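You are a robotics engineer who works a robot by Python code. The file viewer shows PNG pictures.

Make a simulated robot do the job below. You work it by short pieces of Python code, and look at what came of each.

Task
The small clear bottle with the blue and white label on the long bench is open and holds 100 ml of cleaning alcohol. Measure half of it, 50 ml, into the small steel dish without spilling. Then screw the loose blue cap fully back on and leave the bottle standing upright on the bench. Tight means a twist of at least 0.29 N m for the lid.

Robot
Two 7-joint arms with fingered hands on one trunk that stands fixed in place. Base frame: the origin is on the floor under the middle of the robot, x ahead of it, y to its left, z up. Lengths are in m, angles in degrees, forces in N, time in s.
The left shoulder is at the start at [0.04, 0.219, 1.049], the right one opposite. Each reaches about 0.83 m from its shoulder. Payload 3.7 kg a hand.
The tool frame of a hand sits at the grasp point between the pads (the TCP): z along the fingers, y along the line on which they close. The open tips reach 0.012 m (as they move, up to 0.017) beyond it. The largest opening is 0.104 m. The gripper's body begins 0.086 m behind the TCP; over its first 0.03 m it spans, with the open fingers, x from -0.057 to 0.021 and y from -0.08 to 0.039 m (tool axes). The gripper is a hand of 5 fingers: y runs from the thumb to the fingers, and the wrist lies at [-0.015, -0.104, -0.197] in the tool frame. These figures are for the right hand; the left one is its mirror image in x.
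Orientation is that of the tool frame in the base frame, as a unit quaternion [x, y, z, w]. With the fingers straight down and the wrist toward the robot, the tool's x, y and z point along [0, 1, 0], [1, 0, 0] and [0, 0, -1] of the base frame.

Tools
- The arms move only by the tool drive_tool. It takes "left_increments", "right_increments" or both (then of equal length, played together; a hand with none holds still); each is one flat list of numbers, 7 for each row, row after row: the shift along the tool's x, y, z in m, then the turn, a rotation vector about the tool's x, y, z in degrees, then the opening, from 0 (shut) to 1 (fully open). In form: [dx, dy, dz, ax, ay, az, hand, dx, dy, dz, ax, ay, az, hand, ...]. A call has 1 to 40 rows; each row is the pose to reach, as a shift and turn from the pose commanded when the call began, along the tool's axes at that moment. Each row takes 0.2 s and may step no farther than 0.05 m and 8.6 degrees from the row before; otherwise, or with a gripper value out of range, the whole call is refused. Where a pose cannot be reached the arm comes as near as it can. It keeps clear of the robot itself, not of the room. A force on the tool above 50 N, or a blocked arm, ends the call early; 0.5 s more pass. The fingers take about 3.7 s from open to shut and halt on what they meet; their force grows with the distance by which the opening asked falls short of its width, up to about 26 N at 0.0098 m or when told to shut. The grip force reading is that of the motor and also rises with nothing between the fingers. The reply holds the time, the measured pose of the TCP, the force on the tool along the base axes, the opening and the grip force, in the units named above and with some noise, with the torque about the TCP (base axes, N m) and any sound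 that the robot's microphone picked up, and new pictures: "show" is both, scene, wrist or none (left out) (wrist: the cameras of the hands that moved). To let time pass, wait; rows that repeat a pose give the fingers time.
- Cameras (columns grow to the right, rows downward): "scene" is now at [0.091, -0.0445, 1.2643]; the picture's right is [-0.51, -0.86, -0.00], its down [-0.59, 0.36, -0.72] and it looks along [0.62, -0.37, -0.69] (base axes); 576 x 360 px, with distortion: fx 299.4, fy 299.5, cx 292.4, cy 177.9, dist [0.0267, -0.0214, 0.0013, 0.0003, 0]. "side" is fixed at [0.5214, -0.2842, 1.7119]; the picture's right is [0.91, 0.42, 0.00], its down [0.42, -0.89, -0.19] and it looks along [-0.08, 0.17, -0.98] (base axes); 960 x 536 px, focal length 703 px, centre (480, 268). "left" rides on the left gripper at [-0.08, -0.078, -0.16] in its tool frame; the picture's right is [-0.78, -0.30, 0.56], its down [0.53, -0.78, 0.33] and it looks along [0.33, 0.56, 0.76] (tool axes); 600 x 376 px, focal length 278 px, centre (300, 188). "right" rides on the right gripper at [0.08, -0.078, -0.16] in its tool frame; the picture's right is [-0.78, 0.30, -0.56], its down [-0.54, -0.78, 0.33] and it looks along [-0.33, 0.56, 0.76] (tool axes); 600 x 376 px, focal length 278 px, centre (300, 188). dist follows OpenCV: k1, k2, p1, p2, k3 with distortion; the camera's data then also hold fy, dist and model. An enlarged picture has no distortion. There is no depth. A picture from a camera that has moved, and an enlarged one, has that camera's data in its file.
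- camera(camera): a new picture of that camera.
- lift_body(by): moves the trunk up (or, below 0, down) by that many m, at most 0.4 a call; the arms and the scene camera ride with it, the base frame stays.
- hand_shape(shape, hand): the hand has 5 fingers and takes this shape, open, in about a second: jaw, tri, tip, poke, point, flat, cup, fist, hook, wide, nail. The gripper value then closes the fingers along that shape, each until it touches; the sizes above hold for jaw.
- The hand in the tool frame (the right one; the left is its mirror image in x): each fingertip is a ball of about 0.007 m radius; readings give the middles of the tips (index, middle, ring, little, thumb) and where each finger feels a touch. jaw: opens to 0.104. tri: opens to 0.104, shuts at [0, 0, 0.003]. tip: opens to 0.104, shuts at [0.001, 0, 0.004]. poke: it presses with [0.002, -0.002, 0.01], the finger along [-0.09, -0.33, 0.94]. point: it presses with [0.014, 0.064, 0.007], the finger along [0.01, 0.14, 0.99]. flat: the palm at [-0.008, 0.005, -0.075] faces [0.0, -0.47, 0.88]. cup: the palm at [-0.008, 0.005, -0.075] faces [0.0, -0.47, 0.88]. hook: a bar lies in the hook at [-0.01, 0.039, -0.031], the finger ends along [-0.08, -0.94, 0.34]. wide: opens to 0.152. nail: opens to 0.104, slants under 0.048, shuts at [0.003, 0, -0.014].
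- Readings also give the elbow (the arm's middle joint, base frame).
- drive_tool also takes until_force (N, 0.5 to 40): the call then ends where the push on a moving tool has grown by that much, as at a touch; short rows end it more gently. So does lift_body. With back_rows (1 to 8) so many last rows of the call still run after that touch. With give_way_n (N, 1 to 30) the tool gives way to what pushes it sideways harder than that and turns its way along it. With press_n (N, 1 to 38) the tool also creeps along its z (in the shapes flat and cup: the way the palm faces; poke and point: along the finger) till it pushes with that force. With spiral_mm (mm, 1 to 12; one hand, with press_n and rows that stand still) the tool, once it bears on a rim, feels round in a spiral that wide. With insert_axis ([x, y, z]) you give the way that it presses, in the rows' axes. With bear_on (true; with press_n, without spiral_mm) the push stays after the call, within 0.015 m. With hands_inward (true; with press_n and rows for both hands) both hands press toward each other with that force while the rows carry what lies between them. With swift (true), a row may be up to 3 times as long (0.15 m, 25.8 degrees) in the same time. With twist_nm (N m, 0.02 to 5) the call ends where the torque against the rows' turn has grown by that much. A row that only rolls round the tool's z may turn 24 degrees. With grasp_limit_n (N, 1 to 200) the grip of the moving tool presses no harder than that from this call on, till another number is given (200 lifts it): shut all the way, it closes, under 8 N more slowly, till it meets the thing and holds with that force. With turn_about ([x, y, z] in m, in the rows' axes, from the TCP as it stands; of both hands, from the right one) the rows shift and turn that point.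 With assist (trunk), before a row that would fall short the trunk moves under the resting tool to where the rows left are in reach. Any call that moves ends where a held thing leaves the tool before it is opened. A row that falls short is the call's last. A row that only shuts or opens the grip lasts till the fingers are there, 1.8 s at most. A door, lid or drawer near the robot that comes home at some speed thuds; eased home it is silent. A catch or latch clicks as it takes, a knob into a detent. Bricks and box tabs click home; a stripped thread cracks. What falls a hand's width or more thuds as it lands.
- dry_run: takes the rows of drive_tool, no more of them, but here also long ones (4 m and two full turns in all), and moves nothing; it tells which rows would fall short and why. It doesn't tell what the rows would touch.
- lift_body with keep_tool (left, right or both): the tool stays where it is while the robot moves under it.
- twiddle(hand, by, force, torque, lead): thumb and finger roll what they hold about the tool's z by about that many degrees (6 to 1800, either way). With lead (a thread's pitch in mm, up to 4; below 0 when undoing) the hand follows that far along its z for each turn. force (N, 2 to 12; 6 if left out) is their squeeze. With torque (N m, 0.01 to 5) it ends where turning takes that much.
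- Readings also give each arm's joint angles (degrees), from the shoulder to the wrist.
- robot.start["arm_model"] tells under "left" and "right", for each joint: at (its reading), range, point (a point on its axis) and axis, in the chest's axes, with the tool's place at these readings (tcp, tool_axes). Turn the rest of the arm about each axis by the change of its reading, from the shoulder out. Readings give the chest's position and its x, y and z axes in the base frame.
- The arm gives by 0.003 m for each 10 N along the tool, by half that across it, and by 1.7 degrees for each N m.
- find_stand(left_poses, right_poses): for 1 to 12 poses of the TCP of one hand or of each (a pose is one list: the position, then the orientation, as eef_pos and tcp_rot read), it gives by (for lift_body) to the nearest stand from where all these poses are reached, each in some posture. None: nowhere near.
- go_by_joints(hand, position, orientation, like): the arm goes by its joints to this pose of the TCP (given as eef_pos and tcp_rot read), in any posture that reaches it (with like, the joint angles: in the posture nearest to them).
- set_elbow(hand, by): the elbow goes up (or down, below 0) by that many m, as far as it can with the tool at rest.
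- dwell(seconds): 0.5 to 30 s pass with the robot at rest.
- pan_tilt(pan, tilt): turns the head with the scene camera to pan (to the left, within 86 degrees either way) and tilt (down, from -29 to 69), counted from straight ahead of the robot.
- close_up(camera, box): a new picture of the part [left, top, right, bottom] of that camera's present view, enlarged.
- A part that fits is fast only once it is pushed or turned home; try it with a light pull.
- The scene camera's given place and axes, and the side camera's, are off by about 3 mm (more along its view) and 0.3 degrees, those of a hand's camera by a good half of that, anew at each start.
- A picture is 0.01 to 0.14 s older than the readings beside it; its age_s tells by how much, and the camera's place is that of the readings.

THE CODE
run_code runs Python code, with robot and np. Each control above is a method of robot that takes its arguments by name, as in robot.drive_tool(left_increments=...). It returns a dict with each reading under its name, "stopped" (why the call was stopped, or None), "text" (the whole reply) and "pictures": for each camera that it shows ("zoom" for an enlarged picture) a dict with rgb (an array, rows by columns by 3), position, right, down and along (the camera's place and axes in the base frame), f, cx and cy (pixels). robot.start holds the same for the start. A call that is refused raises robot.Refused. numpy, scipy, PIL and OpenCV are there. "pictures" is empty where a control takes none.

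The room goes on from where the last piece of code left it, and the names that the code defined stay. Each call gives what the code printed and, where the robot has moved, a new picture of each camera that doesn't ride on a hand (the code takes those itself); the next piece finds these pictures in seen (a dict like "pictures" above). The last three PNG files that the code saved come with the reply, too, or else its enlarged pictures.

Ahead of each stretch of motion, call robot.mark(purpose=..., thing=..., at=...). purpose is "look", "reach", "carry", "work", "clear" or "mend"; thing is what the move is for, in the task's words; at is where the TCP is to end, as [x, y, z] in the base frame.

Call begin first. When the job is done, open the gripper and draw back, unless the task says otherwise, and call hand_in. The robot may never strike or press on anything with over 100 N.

Request:
begin()

```text
The code runs in /workdir/runs/start0.
time: 0.0
left_eef_pos: [0.4264, -0.0004, 1.1282]
left_tcp_rot: [0.707, 0.707, 0.0, -0.001]
left_wrist_force: [-0.6, -0.8, -0.3]
left_wrist_torque: [-0.01, -0.03, -0.01]
left_grip_width: 0.1035
left_gripper_force: 0.1
left_shape: jaw
left_fingertips: [[-0.0057, 0.0576, 0.003], [0.0106, 0.0592, 0.0048], [0.0287, 0.0603, -0.0008], [0.0431, 0.0576, -0.0188], [0.0001, -0.0587, 0.0017]]
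left_joint angles: [130.8, 17.7, -85.3, 94.7, 94.1, -95.5, 77.3]
left_elbow: [0.2718, 0.2971, 1.2522]
right_eef_pos: [0.3019, -0.3528, 1.0439]
right_tcp_rot: [0.707, 0.707, 0.001, 0.0]
right_wrist_force: [0.6, -0.8, 0.6]
right_wrist_torque: [0.0, 0.02, -0.02]
right_grip_width: 0.1033
right_gripper_force: 0.1
right_shape: jaw
right_fingertips: [[0.0056, 0.0578, 0.003], [-0.011, 0.0593, 0.004], [-0.0281, 0.0591, -0.0002], [-0.0434, 0.0569, -0.019], [0.0, -0.059, 0.0016]]
right_joint angles: [58.9, 99.6, -13.1, 131.1, 102.6, -90.9, 38.3]
right_elbow: [0.0077, -0.5307, 1.0904]
trunk travel left (down, up): [-0.286, 0.185]
chest position: [0.0, -0.0029, 1.0487]
chest axes: [[1.0, 0.0004, -0.0003], [-0.0004, 1.0, 0.0017], [0.0003, -0.0017, 1.0]]
head pan, tilt: [-30.9, 43.6]
at 0 s; pictures: scene, side
```

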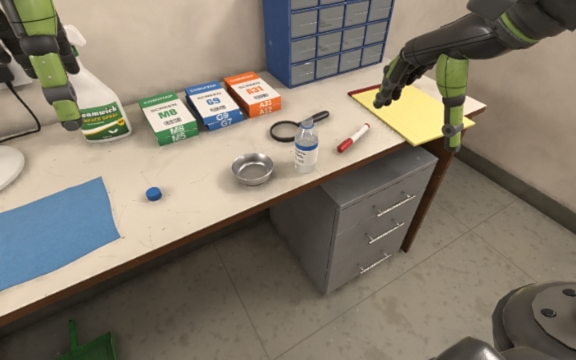

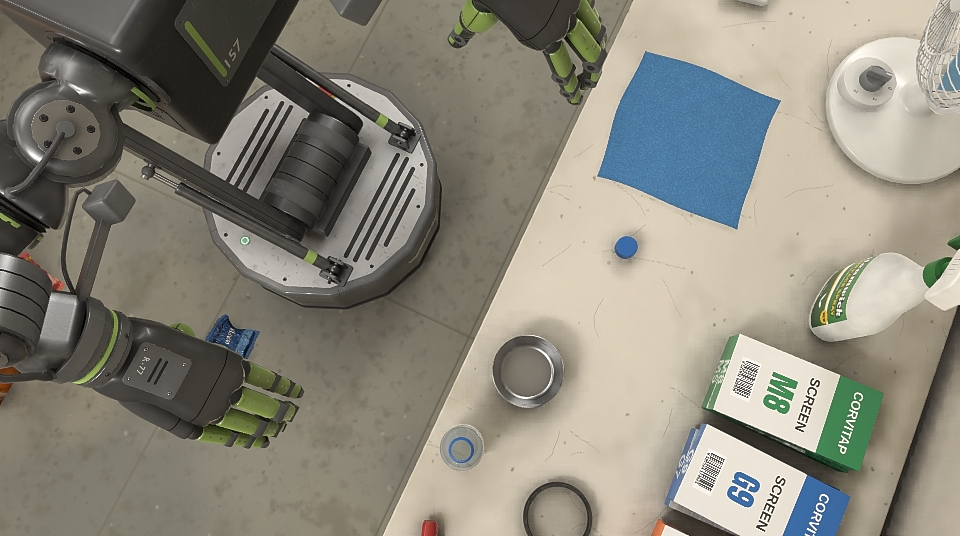

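```python
import json
from PIL import Image
S=robot.start
print(S.keys())
print(json.dumps(S['arm_model'],default=lambda x:np.array(x).tolist()))
for k,p in S['pictures'].items():
    print(k,{a:b for a,b in p.items() if a!='rgb'})
z1=robot.close_up(camera='scene',box=[220,105,340,195])
z2=robot.close_up(camera='side',box=[420,320,600,490])
for i,z in enumerate([z1,z2]):
    p=z['pictures']['zoom'];print({a:b for a,b in p.items() if a!='rgb'},p['rgb'].shape)
    Image.fromarray(p['rgb']).save(f'z{i}.png')
```

```text
dict_keys(['stopped', 'text', 'time', 'left_eef_pos', 'left_tcp_rot', 'left_wrist_force', 'left_wrist_torque', 'left_grip_width', 'left_gripper_force', 'left_shape', 'left_fingertips', 'left_joint angles', 'left_elbow', 'right_eef_pos', 'right_tcp_rot', 'right_wrist_force', 'right_wrist_torque', 'right_grip_width', 'right_gripper_force', 'right_shape', 'right_fingertips', 'right_joint angles', 'right_elbow', 'trunk travel left (down, up)', 'chest position', 'chest axes', 'head pan, tilt', 'pictures', 'arm_model'])
{"left": {"at": [130.84, 17.71, -85.3, 94.67, 94.14, -95.54, 77.34], "range": [[-66.0, 170.0], [-23.0, 147.0], [-147.0, 147.0], [2.0, 144.0], [-164.0, 164.0], [-115.0, 115.0], [-172.0, 172.0]], "point": [[0.0397, 0.1524, 0.0003], [0.0397, 0.2209, 0.0002], [0.1083, 0.25, 0.0595], [0.2718, 0.2988, 0.2029], [0.2974, 0.2124, 0.2355], [0.3205, 0.0191, 0.2774], [0.3536, 0.019, 0.2335]], "axis": [[0.0, -1.0, 0.0017], [-0.6541, 0.0013, 0.7564], [-0.7206, -0.3053, -0.6226], [0.6708, -0.0794, -0.7374], [-0.1164, 0.9707, -0.2104], [-0.779, -0.2206, -0.587], [-0.6021, 0.0015, 0.7985]], "slides": [false, false, false, false, false, false, false], "tcp": [0.425, 0.0037, 0.0802], "tool_axes": [[-0.0004, 1.0, -0.0021], [1.0, 0.0004, 0.0003], [0.0003, -0.0021, -1.0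]]}, "right": {"at": [58.88, 99.61, -13.14, 131.14, 102.61, -90.85, 38.27], "range": [[-66.0, 170.0], [-23.0, 147.0], [-147.0, 147.0], [2.0, 144.0], [-164.0, 164.0], [-115.0, 115.0], [-172.0, 172.0]], "point": [[0.0397, -0.1488, 0.0009], [0.0397, -0.2174, 0.001], [0.0261, -0.3112, 0.0093], [0.0083, -0.5308, 0.0432], [0.0731, -0.4879, 0.0993], [0.1961, -0.3643, 0.1954], [0.2292, -0.3644, 0.1515]], "axis": [[0.0, -1.0, 0.0017], [-0.5167, -0.0015, -0.8562], [-0.143, -0.9858, 0.0879], [-0.7047, 0.1638, 0.6904], [0.6175, 0.6209, 0.483], [0.4949, -0.7839, 0.375], [0.6022, -0.0018, -0.7984]], "slides": [false, false, false, false, false, false, false], "tcp": [0.3006, -0.3498, -0.0018], "tool_axes": [[-0.0005, 1.0, -0.0026], [1.0, 0.0005, 0.0004], [0.0004, -0.0026, -1.0]]}}
scene {'position': array([ 0.091 , -0.0445,  1.2643]), 'right': array([-0.5138, -0.8579, -0.0013]), 'down': array([-0.592 ,  0.3556, -0.7232]), 'along': array([ 0.621 , -0.3708, -0.6906]), 'f': 299.4, 'cx': 292.4, 'cy': 177.9, 'fy': 299.5, 'dist': array([ 0.0267, -0.0214,  0.0013,  0.0003,  0.    ]), 'model': 'radial', 'age_s': 0.018}
right {'position': array([ 0.2228, -0.2742,  1.2048]), 'right': array([ 0.2971, -0.7764,  0.5558]), 'down': array([-0.7756, -0.5357, -0.3338]), 'along': array([ 0.557 , -0.3319, -0.7614]), 'f': 277.7, 'cx': 300.0, 'cy': 188.0, 'age_s': 0.029}
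left {'position': array([ 0.3474, -0.0796,  1.2887]), 'right': array([-0.2951, -0.7759, -0.5575]), 'down': array([-0.7771,  0.5344, -0.3324]), 'along': array([ 0.5559,  0.3352, -0.7607]), 'f': 277.7, 'cx': 300.0, 'cy': 188.0, 'age_s': 0.048}
side {'position': array([ 0.5214, -0.2842,  1.7119]), 'right': array([0.9059, 0.4234, 0.    ]), 'down': array([ 0.4158, -0.8896, -0.189 ]), 'along': array([-0.08  ,  0.1712, -0.982 ]), 'f': 703.0, 'cx': 480.0, 'cy': 268.0, 'age_s': 0.092}
{'position': array([ 0.091 , -0.0445,  1.2643]), 'right': array([-0.5138, -0.8579, -0.0013]), 'down': array([-0.592 ,  0.3556, -0.7232]), 'along': array([ 0.621 , -0.3708, -0.6906]), 'f': 1193.6, 'cx': 337.3, 'cy': 290.2, 'age_s': 0.018} (358, 576, 3)
{'position': array([ 0.5214, -0.2842,  1.7119]), 'right': array([0.9059, 0.4234, 0.    ]), 'down': array([ 0.4158, -0.8896, -0.189 ]), 'along': array([-0.08  ,  0.1712, -0.982 ]), 'f': 2216.4, 'cx': 385.4, 'cy': -164.0, 'age_s': 0.092} (536, 960, 3)
at 0 s; pictures: z0.png, z1.png
```

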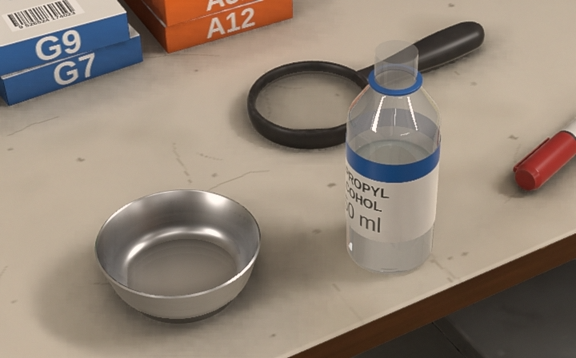

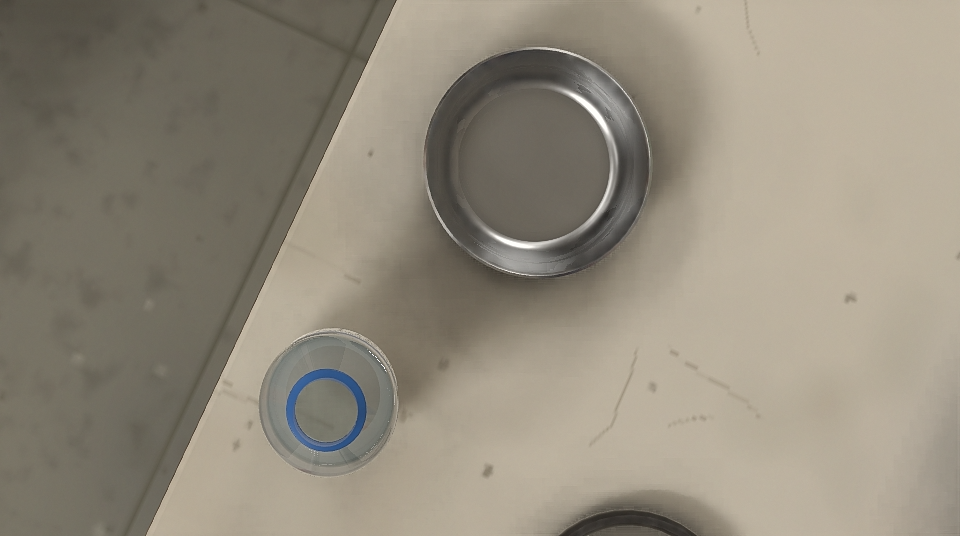

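```python
def zoom(cam,box,name):
    z=robot.close_up(camera=cam,box=box)['pictures']['zoom']
    Image.fromarray(z['rgb']).save(name+'.png'); print(name,z['f'],z['cx'],z['cy'],z['rgb'].shape)
    return z
def up(z,name,k=2):
    im=Image.fromarray(z['rgb']); im.resize((im.width*k,im.height*k),Image.LANCZOS).save(name+'.png')
zb=zoom('scene',[258,114,354,178],'zb'); up(zb,'zb')
zc=zoom('scene',[105,165,201,225],'zc'); up(zc,'zc')
zc2=zoom('side',[546,203,706,292],'zc2')
```

```text
zb 1679.0 211.8 357.8 (358, 576, 3)
zc 1791.2 1117.4 77.7 (358, 576, 3)
zc2 4217.8 -396.0 391.0 (536, 960, 3)
at 0 s; pictures: zb.png, zc.png, zc2.png
```

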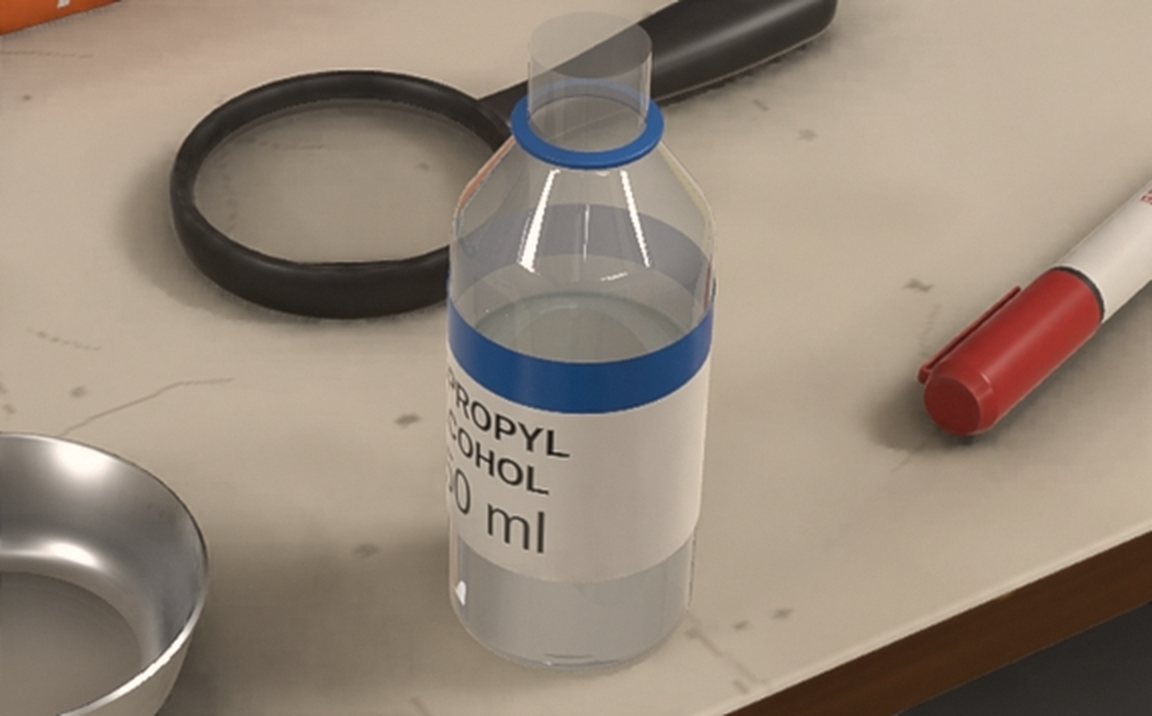

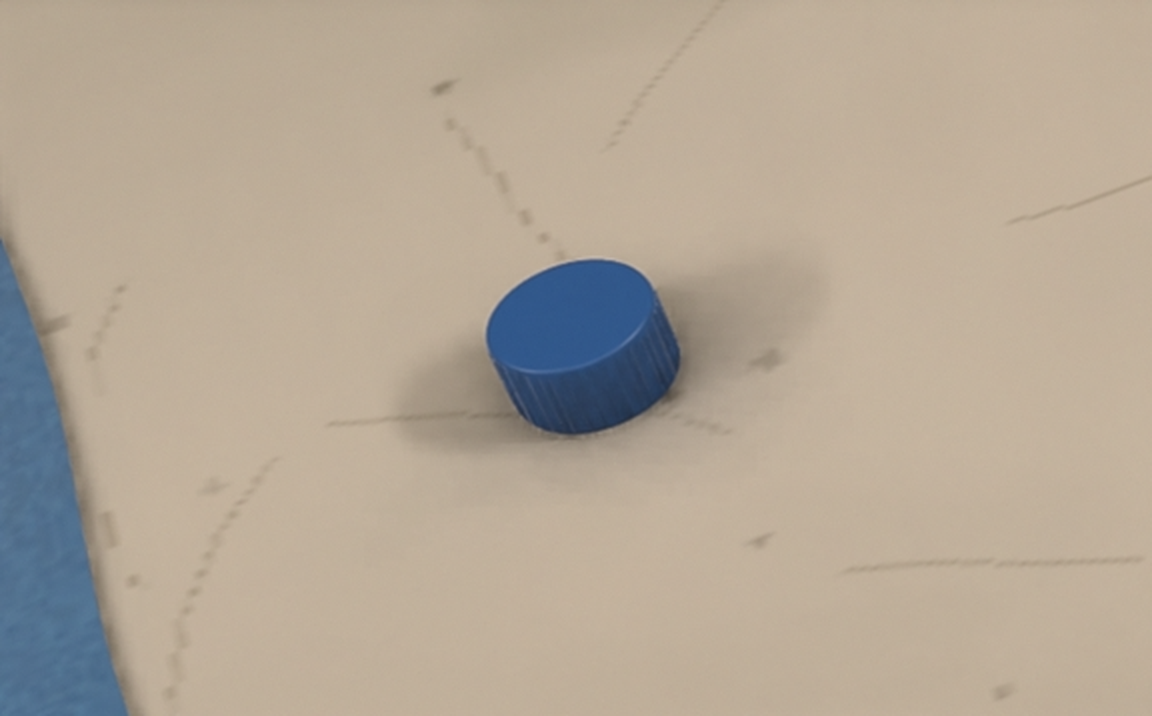

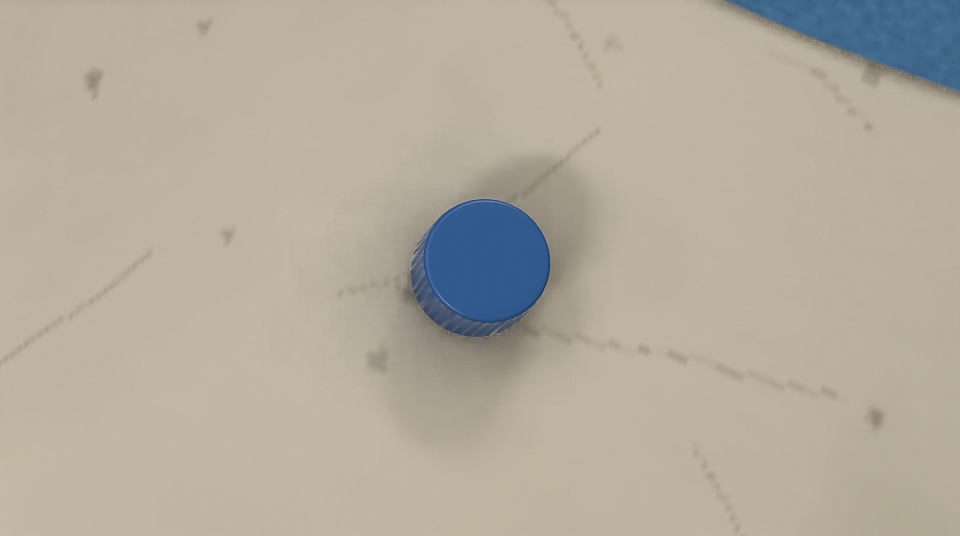

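```python
from scipy.spatial.transform import Rotation as Rot
from scipy.optimize import least_squares
import cv2
np.set_printoptions(precision=4,suppress=True)
def ray(p,u,v):
    d=np.array(p['along'])+np.array(p['right'])*(u-p['cx'])/p['f']+np.array(p['down'])*(v-p['cy'])/p['f']
    return np.array(p['position']),d/np.linalg.norm(d)
def proj(p,X):
    X=np.atleast_2d(X)-np.array(p['position'])
    z=X@p['along']
    return np.c_[p['cx']+p['f']*(X@p['right'])/z,p['cy']+p['f']*(X@p['down'])/z]
def tri(*rs):
    A=np.zeros((3,3));b=np.zeros(3)
    for o,d in rs:
        M=np.eye(3)-np.outer(d,d);A+=M;b+=M@o
    X=np.linalg.solve(A,b)
    return X,[float(np.linalg.norm(np.cross(X-o,d)).round(4)) for o,d in rs]
def onz(r,z):
    o,d=r;return o+d*(z-o[2])/d[2]
Z1=z1['pictures']['zoom'];Z2=z2['pictures']['zoom']
print('cap top',tri(ray(zc,571/2,316/2),ray(zc2,487,261)))
print('spot',tri(ray(zc,443/2,88/2),ray(zc2,876,418)))
print('spot',tri(ray(zc,766/2,359/2),ray(zc2,377,359)))
print('spot',tri(ray(zc,761/2,541/2),ray(zc2,227,236)))
print('spot',tri(ray(zc,1003/2,692/2),ray(zc2,93,80)))
print('spot',tri(ray(zc,212/2,488/2),ray(zc2,612,44)))
print('ring',tri(ray(zb,587/2,124/2),ray(Z2,326.5,410)))
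print('dish rim',tri(ray(Z1,178,243),ray(Z2,538,162)))
print('spot',tri(ray(zb,407/2,419/2),ray(Z2,488,470)))
print('spot',tri(ray(zb,366/2,550/2),ray(Z2,443,364)))
print('spot',tri(ray(zb,78/2,392/2),ray(Z2,652,386)))
```

```text
cap top (array([ 0.6109, -0.0184,  0.8129]), [0.0012, 0.0012])
spot (array([ 0.7039, -0.0102,  0.7975]), [0.0013, 0.0013])
spot (array([ 0.5989, -0.0449,  0.7983]), [0.0012, 0.0012])
spot (array([ 0.5578, -0.0332,  0.7974]), [0.0011, 0.0011])
spot (array([ 0.5091, -0.0381,  0.807 ]), [0.0215, 0.0215])
spot (array([0.6185, 0.0445, 0.7972]), [0.0015, 0.0015])
ring (array([ 0.5242, -0.3385,  0.9158]), [0.0001, 0.0001])
dish rim (array([ 0.5597, -0.2229,  0.8289]), [0.0006, 0.0006])
spot (array([ 0.5927, -0.3402,  0.7989]), [0.0002, 0.0002])
spot (array([ 0.5594, -0.3104,  0.7987]), [0.0003, 0.0003])
spot (array([ 0.6389, -0.2825,  0.7987]), [0.0005, 0.0005])
at 0 s; pictures: none, as the robot has not moved
```

```python
from PIL import ImageDraw
def circ(c,r,ax=(0,0,1),n=90):
    ax=np.array(ax,float);ax/=np.linalg.norm(ax)
    a=np.cross(ax,[1,0,0] if abs(ax[0])<.9 else [0,1,0]);a/=np.linalg.norm(a);b=np.cross(ax,a)
    t=np.linspace(0,2*np.pi,n)
    return np.array(c)+r*(np.outer(np.cos(t),a)+np.outer(np.sin(t),b))
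def overlay(p,curves,name,k=2,dots=True):
    im=Image.fromarray(p['rgb']);im=im.resize((im.width*k,im.height*k),Image.LANCZOS);d=ImageDraw.Draw(im)
    for c in curves:
        uv=proj(p,c)*k
        for u,v in uv: d.ellipse([u-.8,v-.8,u+.8,v+.8],fill=(255,0,0))
    im.save(name+'.png')
def depth(p,X): return (np.array(X)-p['position'])@p['along']
B=np.array([0.5242,-0.3385]);TZ=0.7985
print('cap dia',126*depth(zc2,[0.6109,-0.0184,0.8129])/zc2['f'])
print('ring dia',81*depth(Z2,[*B,0.9158])/Z2['f'],'neck',63*depth(Z2,[*B,0.9158])/Z2['f'],'body',139*depth(Z2,[*B,0.89])/Z2['f'])
print('dish',228*depth(Z2,[0.5597,-0.2229,0.829])/Z2['f'],150*depth(Z2,[0.5597,-0.2229,0.80])/Z2['f'])
print('body',266/2*depth(zb,[*B,0.88])/zb['f'],'neck',122/2*depth(zb,[*B,0.93])/zb['f'],'ring',152/2*depth(zb,[*B,0.916])/zb['f'])
cs=[circ([*B,z],r) for z,r in [(0.9158,0.0145),(0.932,0.0115),(0.877,0.026),(0.8635,0.026),(0.821,0.026),(0.80,0.0245),(0.852,0.025)]]
overlay(zb,cs,'o1')
D=np.array([0.5597,-0.2229])
overlay(Z1,[circ([*D,0.829],0.045),circ([*D,0.80],0.032)],'o2')
```

```text
cap dia 0.02751826377732467
ring dia 0.02822245679480238 neck 0.02195079972929074 body 0.050020034271792094
dish 0.0899530527341635 0.06110695452084461
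body 0.0509685451697439 neck 0.02212203620011912 ring 0.02799952166765932
at 0 s; pictures: o1.png, o2.png
```

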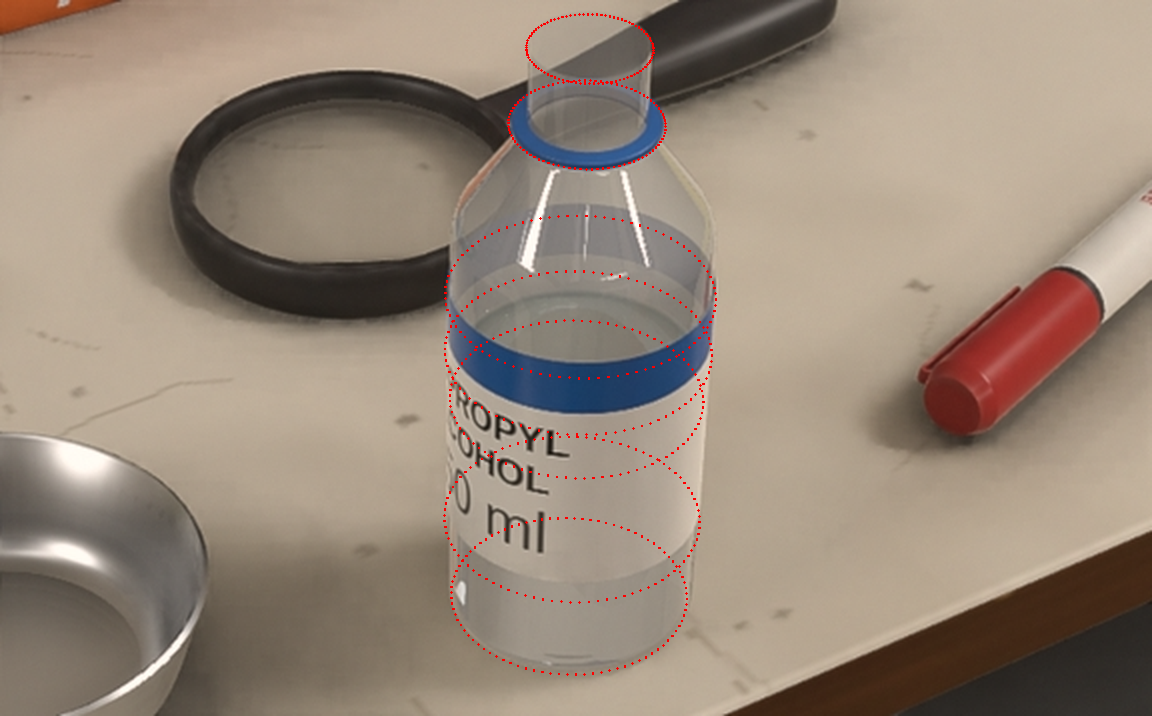

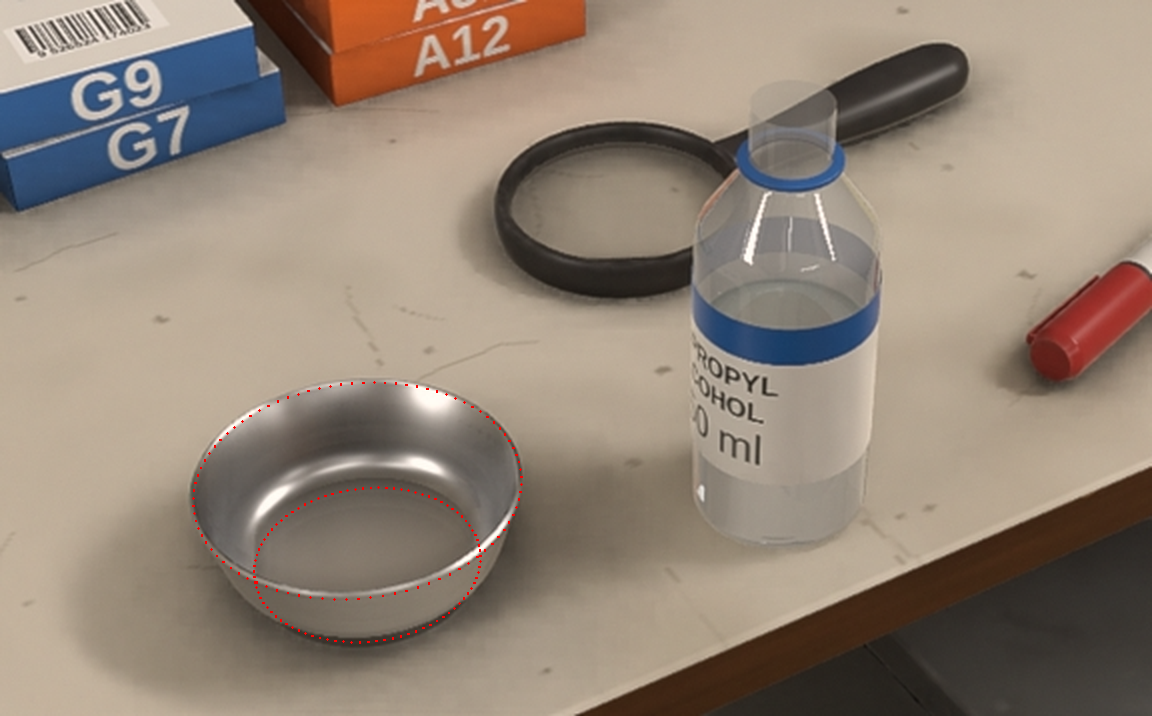

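```python
side=S['pictures']['side']
for uv in [(633,0),(508,268),(383,536)]: print(onz(ray(side,*uv),TZ))
for n,uv in dict(cloth1=(598,177),cloth2=(738,228),cloth3=(645,52),marker=(430,520),mag=(557,482)).items(): print(n,onz(ray(side,*uv),TZ))
pr=robot.camera(camera='right')['pictures']['right'];Image.fromarray(pr['rgb']).save('r.png')
pl=robot.camera(camera='left')['pictures']['left'];Image.fromarray(pl['rgb']).save('l.png')
print(proj(pr,[*B,0.87]),proj(pl,[*B,0.87]),proj(pl,[*D,0.82]),proj(pl,[0.611,-0.018,0.81]))
def zoom_at(cam,X,w=None,n=1,ref=None):
    p=ref or robot.camera(camera=cam)['pictures'][cam]
    H,W=p['rgb'].shape[:2]
    w=w or W/6
    h=w*H/W
    u,v=proj(p,X)[0]
    u=min(max(u,w/2),W-w/2);v=min(max(v,h/2),H-h/2)
    box=[float(u-w/2),float(v-h/2),float(u+w/2),float(v+h/2)]
    acc=0
    for i in range(n):
        z=robot.close_up(camera=cam,box=box)['pictures']['zoom'];acc=acc+z['rgb'].astype(float)
    z=dict(z);z['rgb']=(acc/n).round().astype(np.uint8);z['flt']=acc/n
    return z
za=zoom_at('scene',[*B,0.895],w=64,n=4);up(za,'za');print(za['f'])
```

```text
[0.4799 0.3206 0.7985]
[ 0.4805 -0.1093  0.7985]
[ 0.4811 -0.4804  0.7985]
cloth1 [0.5388 0.0567 0.7985]
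cloth2 [0.7366 0.0705 0.7985]
cloth3 [0.5262 0.2535 0.7985]
marker [ 0.5254 -0.4389  0.7985]
mag [ 0.6495 -0.331   0.7985]
[[270.8547 133.25  ]] [[621.5651  73.0747]] [[501.728  132.1623]] [[373.846  181.3077]]
2685.0
at 0 s; pictures: r.png, l.png, za.png
```

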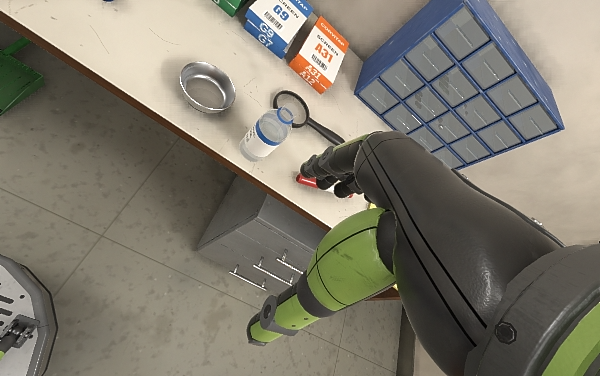

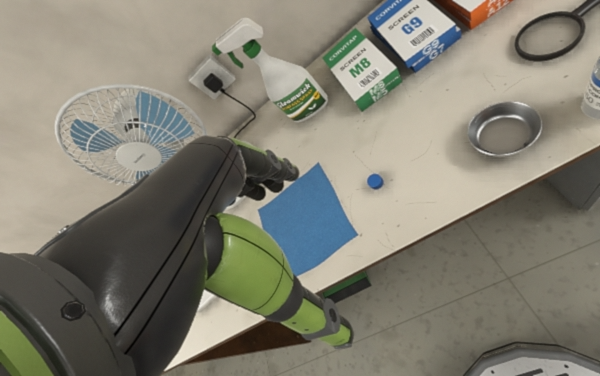

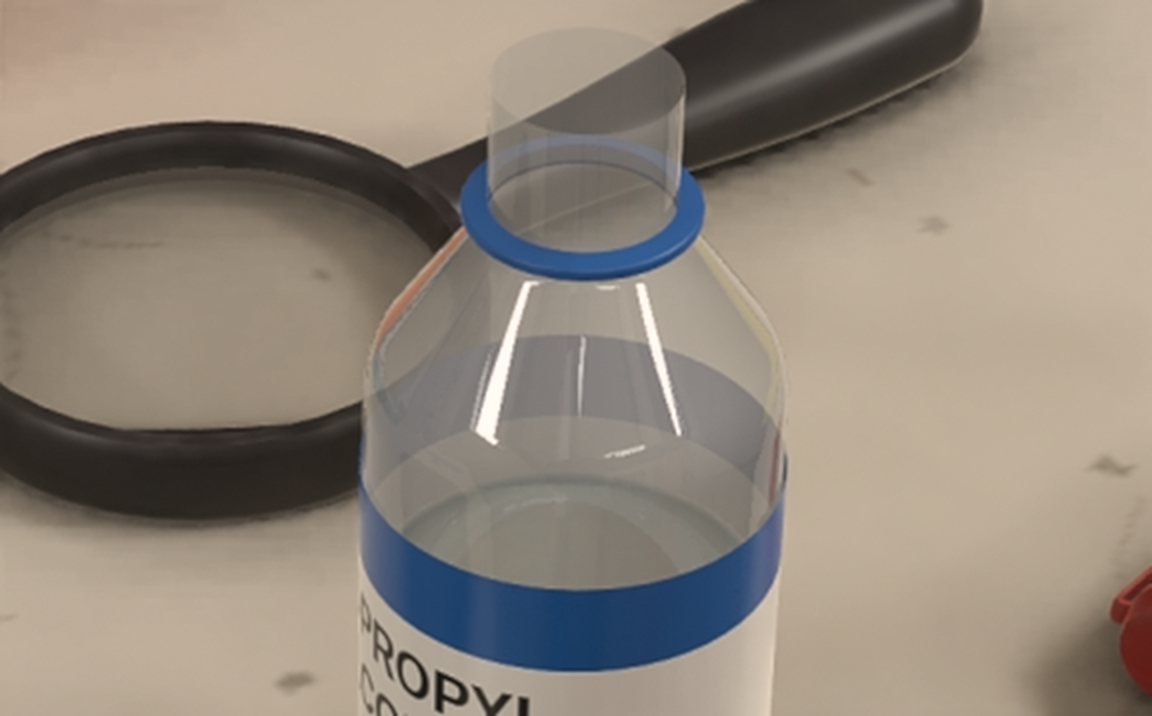

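```python
rb=zoom_at('right',[*B,0.866],w=140,n=4);up(rb,'rb')
rd=zoom_at('right',[*D,0.818],w=100,n=4);up(rd,'rd')
cs=[circ([*B,z],r) for z,r in [(0.9158,0.014),(0.9325,0.011),(0.894,0.025),(0.8805,0.0253),(0.8685,0.0253),(0.826,0.0253),(0.802,0.0245),(0.859,0.024)]]
overlay(rb,cs,'o1')
sd0=zoom_at('scene',[*D,0.818],n=6); td0=zoom_at('side',[*D,0.818],n=6); ld0=zoom_at('left',[*D,0.818],w=130,n=6)
sb0=zoom_at('scene',[*B,0.866],w=100,n=6); tb0=zoom_at('side',[*B,0.88],n=4)
```

```text
at 0 s; pictures: rb.png, rd.png, o1.png
```

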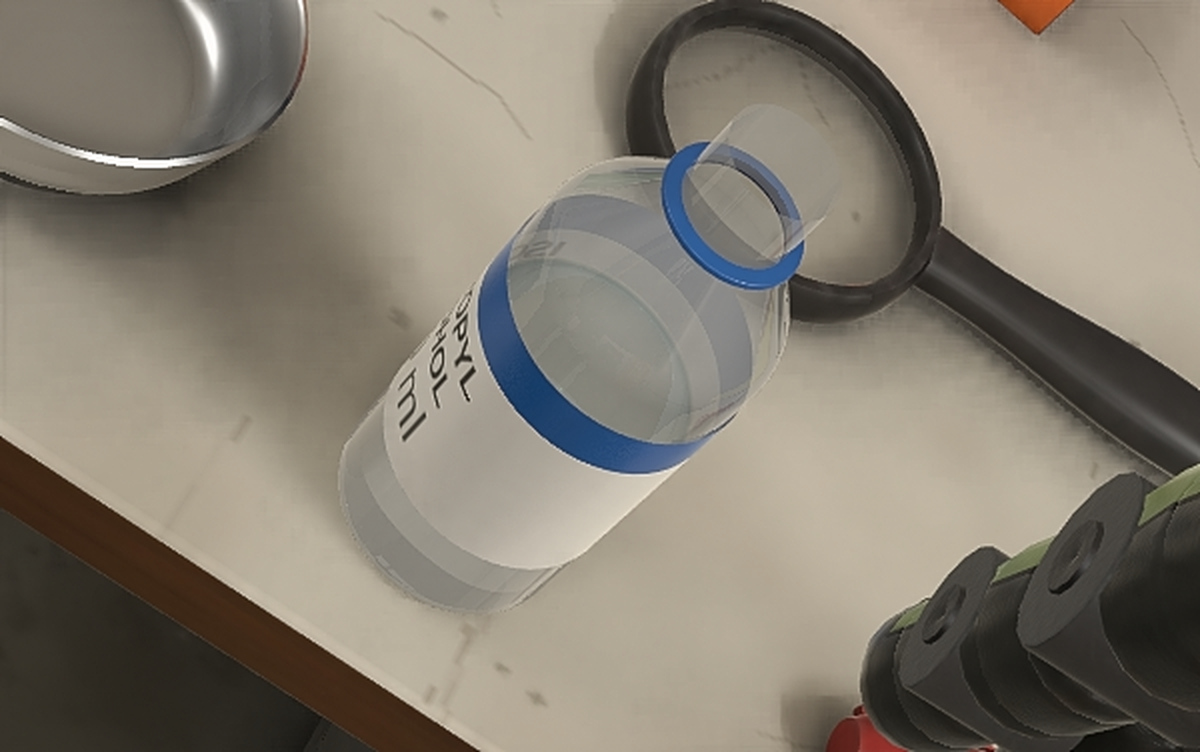

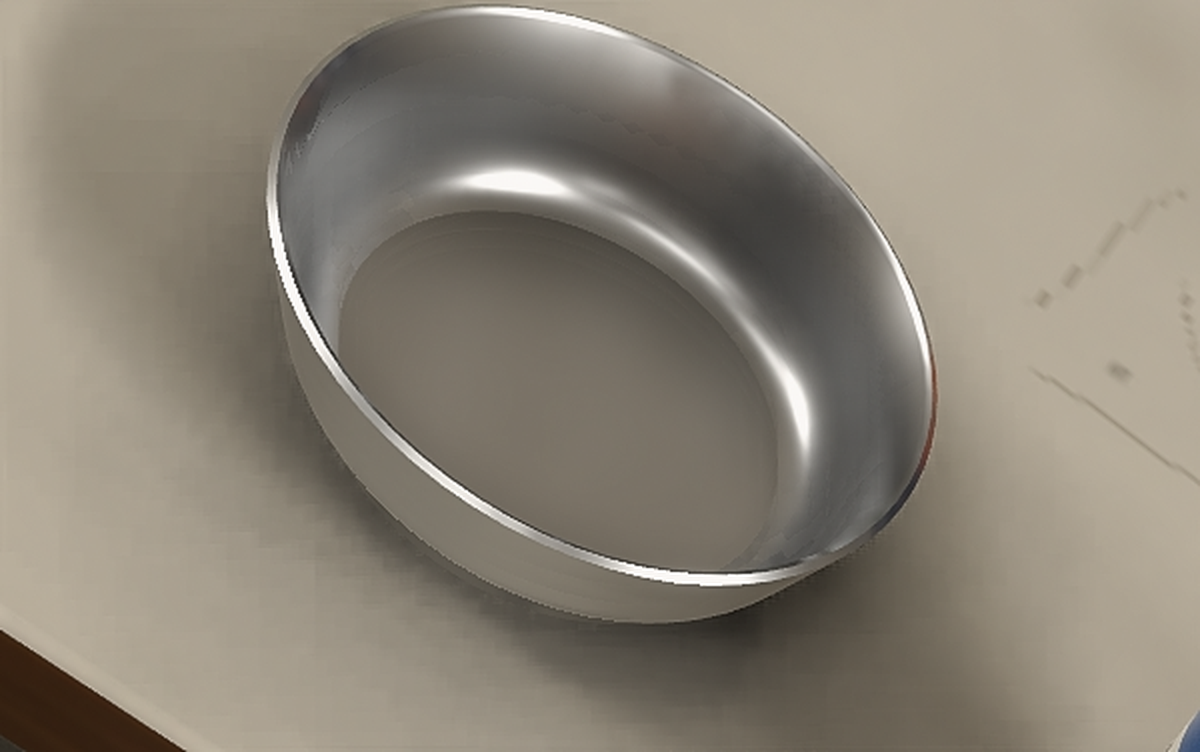

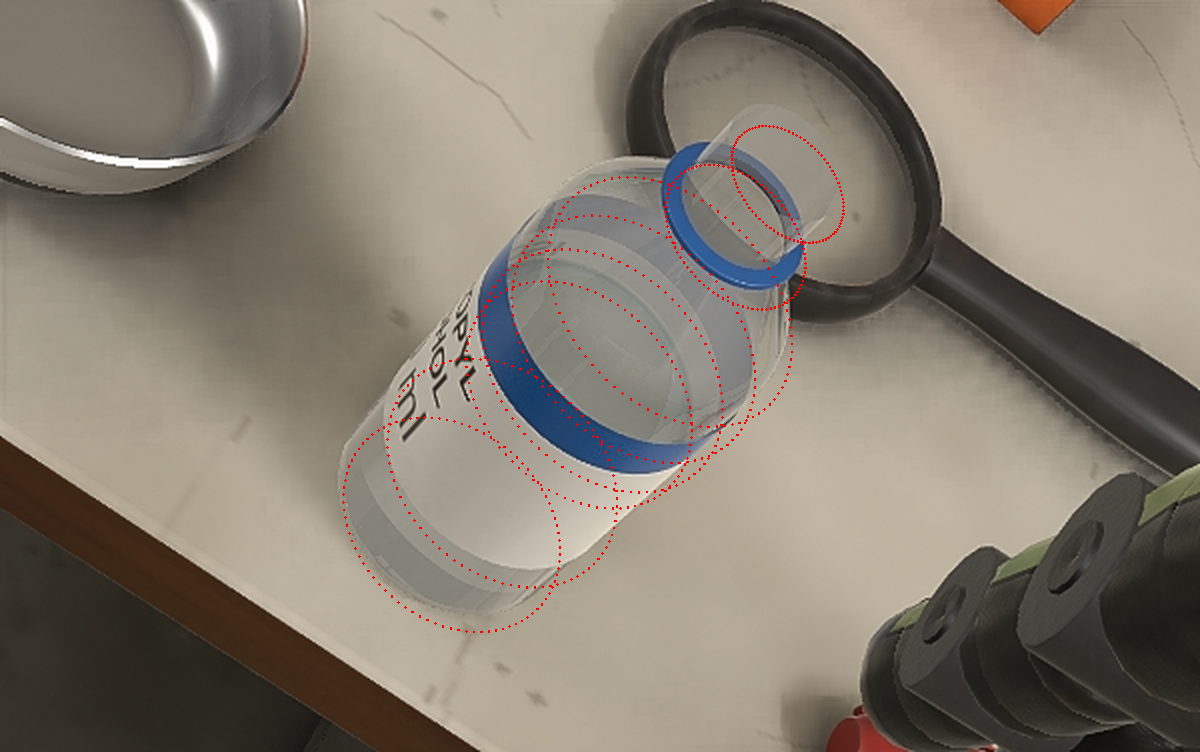

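```python
C0=np.array([0.6109,-0.0184,0.8129])
lc=zoom_at('left',C0,w=100,n=3);up(lc,'lc')
up(ld0,'ld')
up(td0,'td',1)
```

```text
at 0 s; pictures: lc.png, ld.png, td.png
```

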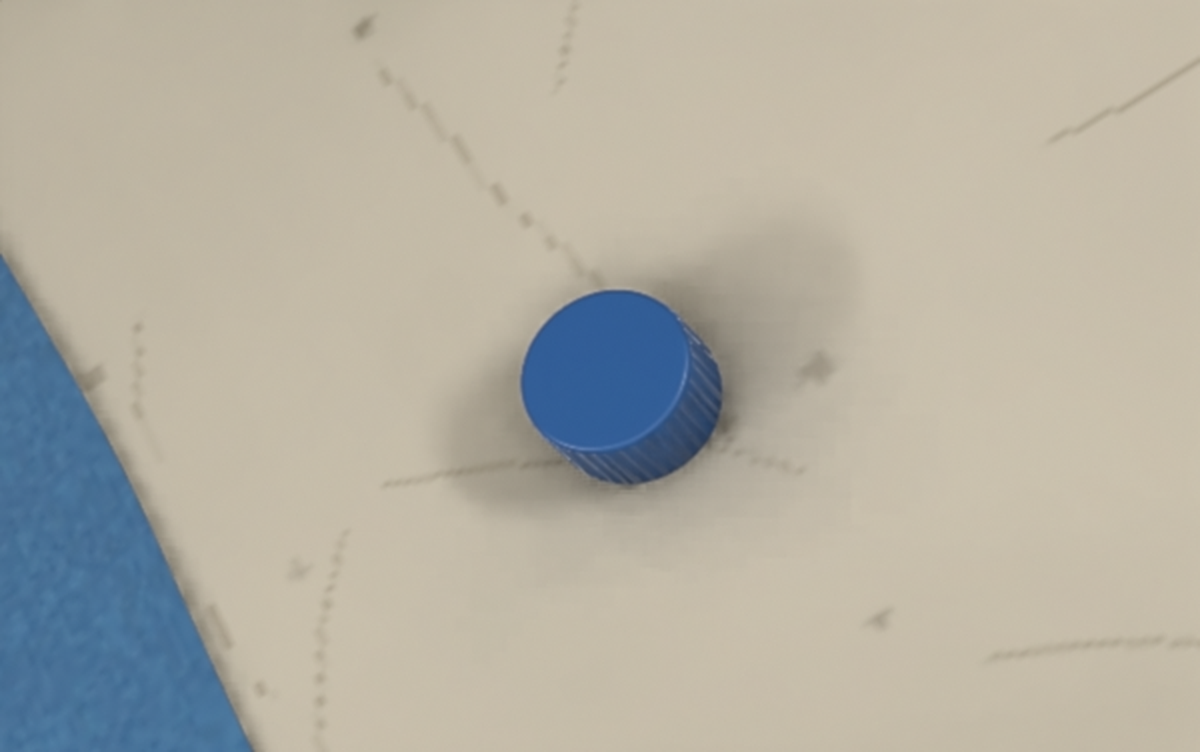

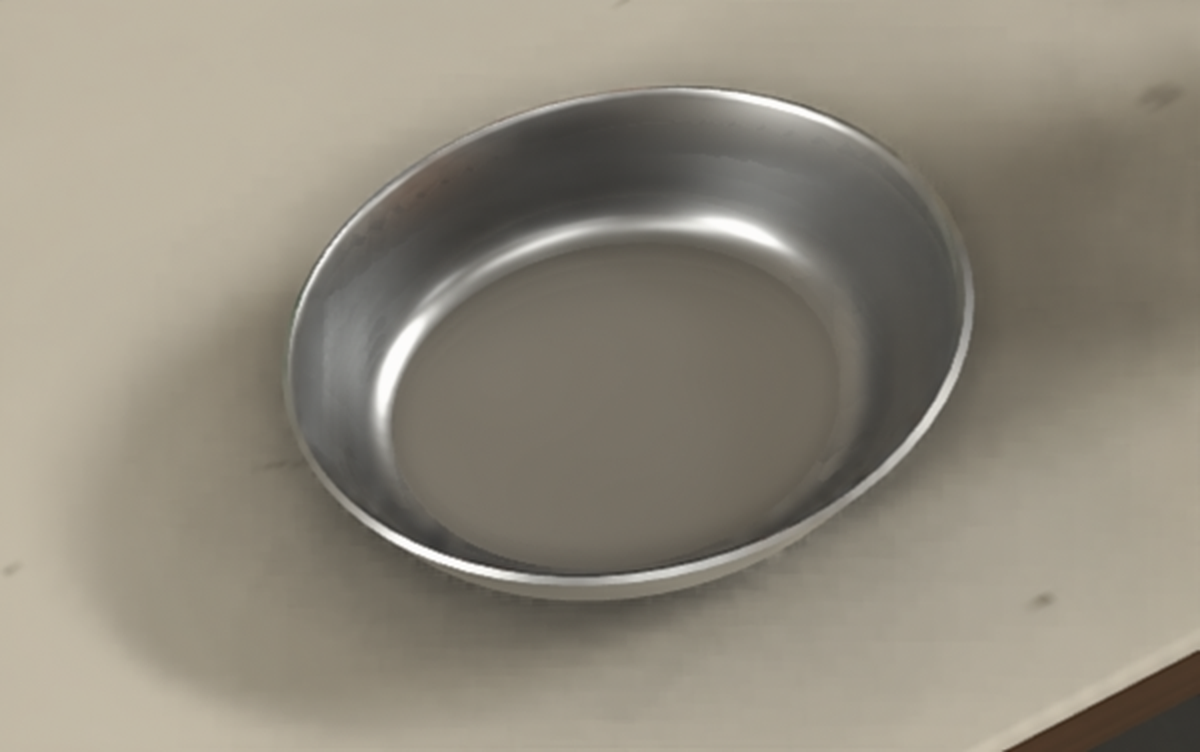

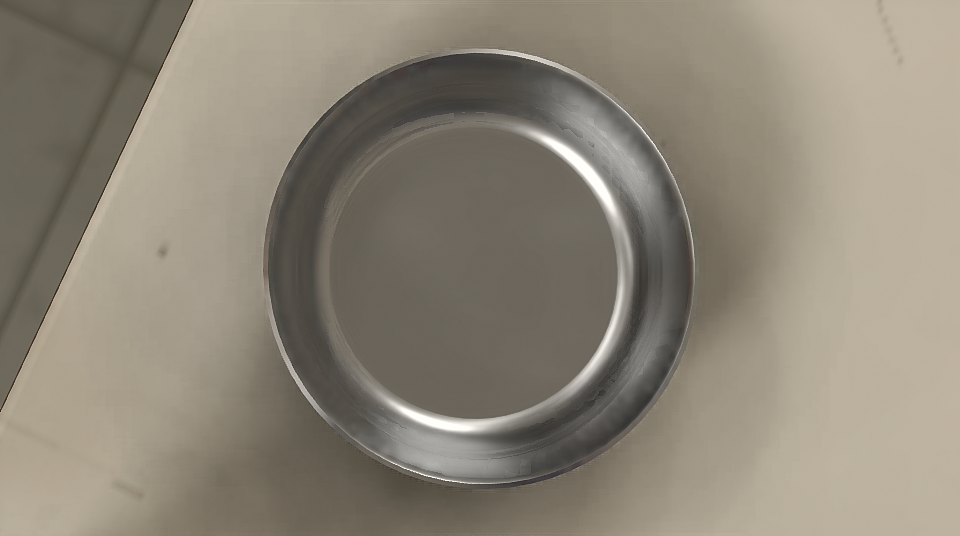

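```python
obs=[ # point, cam, pic, u, v
('cap','scene',zc,571/2,316/2),('cap','side',zc2,487,261),('cap','left',lc,605/2,370/2),
('s1','scene',zc,443/2,88/2),('s1','side',zc2,876,418),('s1','left',lc,363/2,27/2),
('s2','scene',zc,766/2,359/2),('s2','side',zc2,377,359),('s2','left',lc,817/2,369/2),
('s3','scene',zc,761/2,541/2),('s3','side',zc2,227,236),('s3','left',lc,880/2,620/2),
('s4','scene',zc,212/2,488/2),('s4','side',zc2,612,44),('s4','left',lc,298/2,570/2),
('ring','scene',zb,587/2,124/2),('ring','side',Z2,326.5,410),('ring','right',rb,732.5/2,215.5/2),
('dish','scene',Z1,178.3,244.5),('dish','side',td0,479.5,268.5),('dish','right',rd,602/2,295/2),('dish','left',ld0,629/2,336/2),
('s5','scene',zb,407/2,419/2),('s5','side',Z2,488,470),
('s6','scene',zb,366/2,550/2),('s6','side',Z2,443,364),('s6','right',rb,398/2,318/2),('s6','left',ld0,1160/2,97/2),
('s7','scene',zb,78/2,392/2),('s7','side',Z2,652,386),('s7','right',rd,1119/2,371/2),
('s8','scene',Z1,545/2,670/2),('s8','side',td0,162,252),('s8','left',ld0,1044/2,600/2),
('s9','scene',zb,783/2,613/2),('s9','side',Z2,236,445),('s9','right',rb,537/2,698/2),
]
def camR(p): 
    M=np.c_[p['right'],p['down'],p['along']];U,_,Vt=np.linalg.svd(M);return U@Vt
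def corr(p,e):
    R=camR(p);q=dict(p);q['position']=np.array(p['position'])+R@e[:3]
    R2=R@Rot.from_rotvec(e[3:]).as_matrix();q['right'],q['down'],q['along']=R2.T;return q
cams=['scene','side','left','right']
sig={'scene':[.003,.003,.005]+[np.radians(.3)]*3,'side':[.003,.003,.005]+[np.radians(.3)]*3,'left':[.0017,.0017,.0025]+[np.radians(.18)]*3,'right':[.0017,.0017,.0025]+[np.radians(.18)]*3}
def bundle(obs):
    names=sorted({o[0] for o in obs})
    X0=[tri(*[ray(o[2],o[3],o[4]) for o in obs if o[0]==n])[0] for n in names]
    def res(x):
        E={c:x[6*i:6*i+6] for i,c in enumerate(cams)};P=dict(zip(names,x[25:].reshape(-1,3)))
        r=[]
        for n,c,p,u,v in obs:
            q=corr(p,E[c]);r+=list((proj(q,P[n])[0]-[u,v])*depth(q,P[n])/q['f']/0.0004)
        for c in cams:r+=list(E[c]/sig[c])
        for n in names:
            if n[0]=='s':r.append((P[n][2]-x[24])/0.0001)
        return np.array(r)
    s=least_squares(res,np.r_[np.zeros(24),0.798,np.ravel(X0)],x_scale=0.001)
    x=s.x
    return {c:x[6*i:6*i+6] for i,c in enumerate(cams)},dict(zip(names,x[25:].reshape(-1,3))),x[24],s
E,P,TZ,s=bundle(obs)
print(E,TZ,P['cap'],P['ring'],P['dish'],np.abs(s.fun).max())
# pouring model
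def make_grid(prof,dz=0.00025):
    zs=np.arange(prof[0][0]+dz/2,prof[-1][0],dz);return zs,np.interp(zs,*zip(*prof)),dz
def vol_below(prof,tilt,head=0):
    zs,rs,dz=make_grid(prof);t=np.radians(tilt);H,rn=prof[-1]
    # height = z cos t - x sin t ; lip at x=rn
    lvl=H*np.cos(t)-rn*np.sin(t)+head
    x0=np.clip((zs*np.cos(t)-lvl)/np.sin(t)/rs,-1,1)
    return float((rs**2*(np.arccos(x0)-x0*np.sqrt(1-x0**2))).sum()*dz*1e6)
prof=[(0.003,0.022),(0.006,0.0238),(0.094,0.0238),(0.099,0.0225),(0.116,0.0105),(0.134,0.0105)]
for t in range(70,96,2):print(t,round(vol_below(prof,t),1),round(vol_below(prof,t,0.001),1))
```

```text
{'scene': array([ 0.0011, -0.0018,  0.0033,  0.0028, -0.0021,  0.0012]), 'side': array([-0.0022, -0.0011,  0.0016,  0.0029, -0.0002, -0.0021]), 'left': array([-0.0015,  0.0009,  0.0001,  0.0001,  0.0017,  0.001 ]), 'right': array([ 0.0007,  0.0003,  0.0024, -0.0004, -0.0004,  0.0004])} 0.8076401732591857 [ 0.6055 -0.0199  0.8226] [ 0.5208 -0.3358  0.922 ] [ 0.5542 -0.2218  0.8377] 3.9655369018914803
70 158.6 161.7
72 152.2 155.7
74 144.0 148.1
76 133.6 138.3
78 121.3 126.3
80 108.1 113.3
82 94.4 99.6
84 80.6 85.8
86 66.9 72.0
88 53.6 58.5
90 40.9 45.6
92 29.2 33.4
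94 18.8 22.5
at 0 s; pictures: none, as the robot has not moved
```

```python
for i,o in enumerate(obs): print(o[0],o[1],s.fun[2*i:2*i+2].round(1))
print(s.fun[2*len(obs):].round(1), s.cost)
import itertools
for n in ['s6','dish','s2','s7','s8']:
    oo=[o for o in obs if o[0]==n]
    for a,b in itertools.combinations(oo,2):print(n,a[1],b[1],tri(ray(a[2],a[3],a[4]),ray(b[2],b[3],b[4])))
for p in [rb,rd,pr,lc,ld0,pl,zb,zc,sd0]:print(p['position'],p['along'])
```

```text
cap scene [-0.3  0.1]
cap side [-0.1  0. ]
cap left [ 0.2 -0.2]
s1 scene [-0.  -0.1]
s1 side [-0.3 -0.1]
s1 left [-0.2 -0.2]
s2 scene [-0.1  0.9]
s2 side [0.6 0.2]
s2 left [ 0.5 -0.1]
s3 scene [-0.6 -0.1]
s3 side [ 0.2 -0.2]
s3 left [ 0.8 -0.1]
s4 scene [ 0.2 -0.3]
s4 side [-0.2 -0.1]
s4 left [-0.4  0.1]
ring scene [-0.   0.4]
ring side [-0.3  0.3]
ring right [ 0.1 -0.5]
dish scene [ 1.9 -0.8]
dish side [-2.2 -1. ]
dish right [1.9 1. ]
dish left [-4.   0.5]
s5 scene [-0.3  0.3]
s5 side [-0.2  0.3]
s6 scene [-0.7 -0.1]
s6 side [0.8 0. ]
s6 right [-0.6 -0.9]
s6 left [1.8 0.1]
s7 scene [0.5 0. ]
s7 side [-0.1  0.8]
s7 right [-1.  -0.7]
s8 scene [-0.1  0. ]
s8 side [ 1.3 -0.5]
s8 left [1.1 0.1]
s9 scene [-0.5 -0.4]
s9 side [0.5 0.1]
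s9 right [-0.4  1.2]
[ 0.4 -0.6  0.7  0.5 -0.4  0.2 -0.7 -0.4  0.3  0.5 -0.  -0.4 -0.9  0.5
  0.   0.   0.5  0.3  0.4  0.2  1.  -0.1 -0.1  0.1 -0.1  0.2 -0.  -0.1
  0.  -0.2  0.  -0.   0.1] 26.730154754433343
s6 scene side (array([ 0.5594, -0.3104,  0.7987]), [0.0003, 0.0003])
s6 scene right (array([ 0.5565, -0.3072,  0.8041]), [0.0017, 0.0017])
s6 scene left (array([ 0.5616, -0.3121,  0.7967]), [0.0008, 0.0008])
s6 side right (array([ 0.5592, -0.3087,  0.8034]), [0.0018, 0.0018])
s6 side left (array([ 0.5592, -0.3105,  0.8022]), [0.0001, 0.0001])
s6 right left (array([ 0.5561, -0.307 ,  0.8081]), [0.0007, 0.0007])
dish scene side (array([ 0.5596, -0.223 ,  0.8279]), [0.0007, 0.0007])
dish scene right (array([ 0.5545, -0.2195,  0.8352]), [0.0016, 0.0016])
dish scene left (array([ 0.5578, -0.2238,  0.8301]), [0.0022, 0.0022])
dish side right (array([ 0.5588, -0.2214,  0.8328]), [0.0027, 0.0027])
dish side left (array([ 0.5582, -0.2249,  0.8311]), [0.0013, 0.0013])
dish right left (array([ 0.5505, -0.2209,  0.8435]), [0.0013, 0.0013])
s2 scene side (array([ 0.5989, -0.0449,  0.7983]), [0.0012, 0.0012])
s2 scene left (array([ 0.5999, -0.0448,  0.7977]), [0.0011, 0.0011])
s2 side left (array([ 0.5986, -0.0463,  0.7998]), [0.0002, 0.0002])
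s7 scene side (array([ 0.6389, -0.2825,  0.7987]), [0.0005, 0.0005])
s7 scene right (array([ 0.636 , -0.2798,  0.8038]), [0.0018, 0.0018])
s7 side right (array([ 0.638 , -0.2812,  0.8043]), [0.0018, 0.0018])
s8 scene side (array([ 0.4976, -0.2468,  0.7983]), [0.0006, 0.0006])
s8 scene left (array([ 0.4986, -0.2478,  0.7977]), [0.0011, 0.0011])
s8 side left (array([ 0.4974, -0.2475,  0.8015]), [0.0, 0.0])
[ 0.2228 -0.2742  1.2048] [ 0.557  -0.3319 -0.7614]
[ 0.2228 -0.2742  1.2048] [ 0.557  -0.3319 -0.7614]
[ 0.2228 -0.2742  1.2048] [ 0.557  -0.3319 -0.7614]
[ 0.3474 -0.0796  1.2887] [ 0.5559  0.3352 -0.7607]
[ 0.3474 -0.0796  1.2887] [ 0.5559  0.3352 -0.7607]
[ 0.3474 -0.0796  1.2887] [ 0.5559  0.3352 -0.7607]
[ 0.091  -0.0445  1.2643] [ 0.621  -0.3708 -0.6906]
[ 0.091  -0.0445  1.2643] [ 0.621  -0.3708 -0.6906]
[ 0.091  -0.0445  1.2643] [ 0.621  -0.3708 -0.6906]
at 0 s; pictures: none, as the robot has not moved
```

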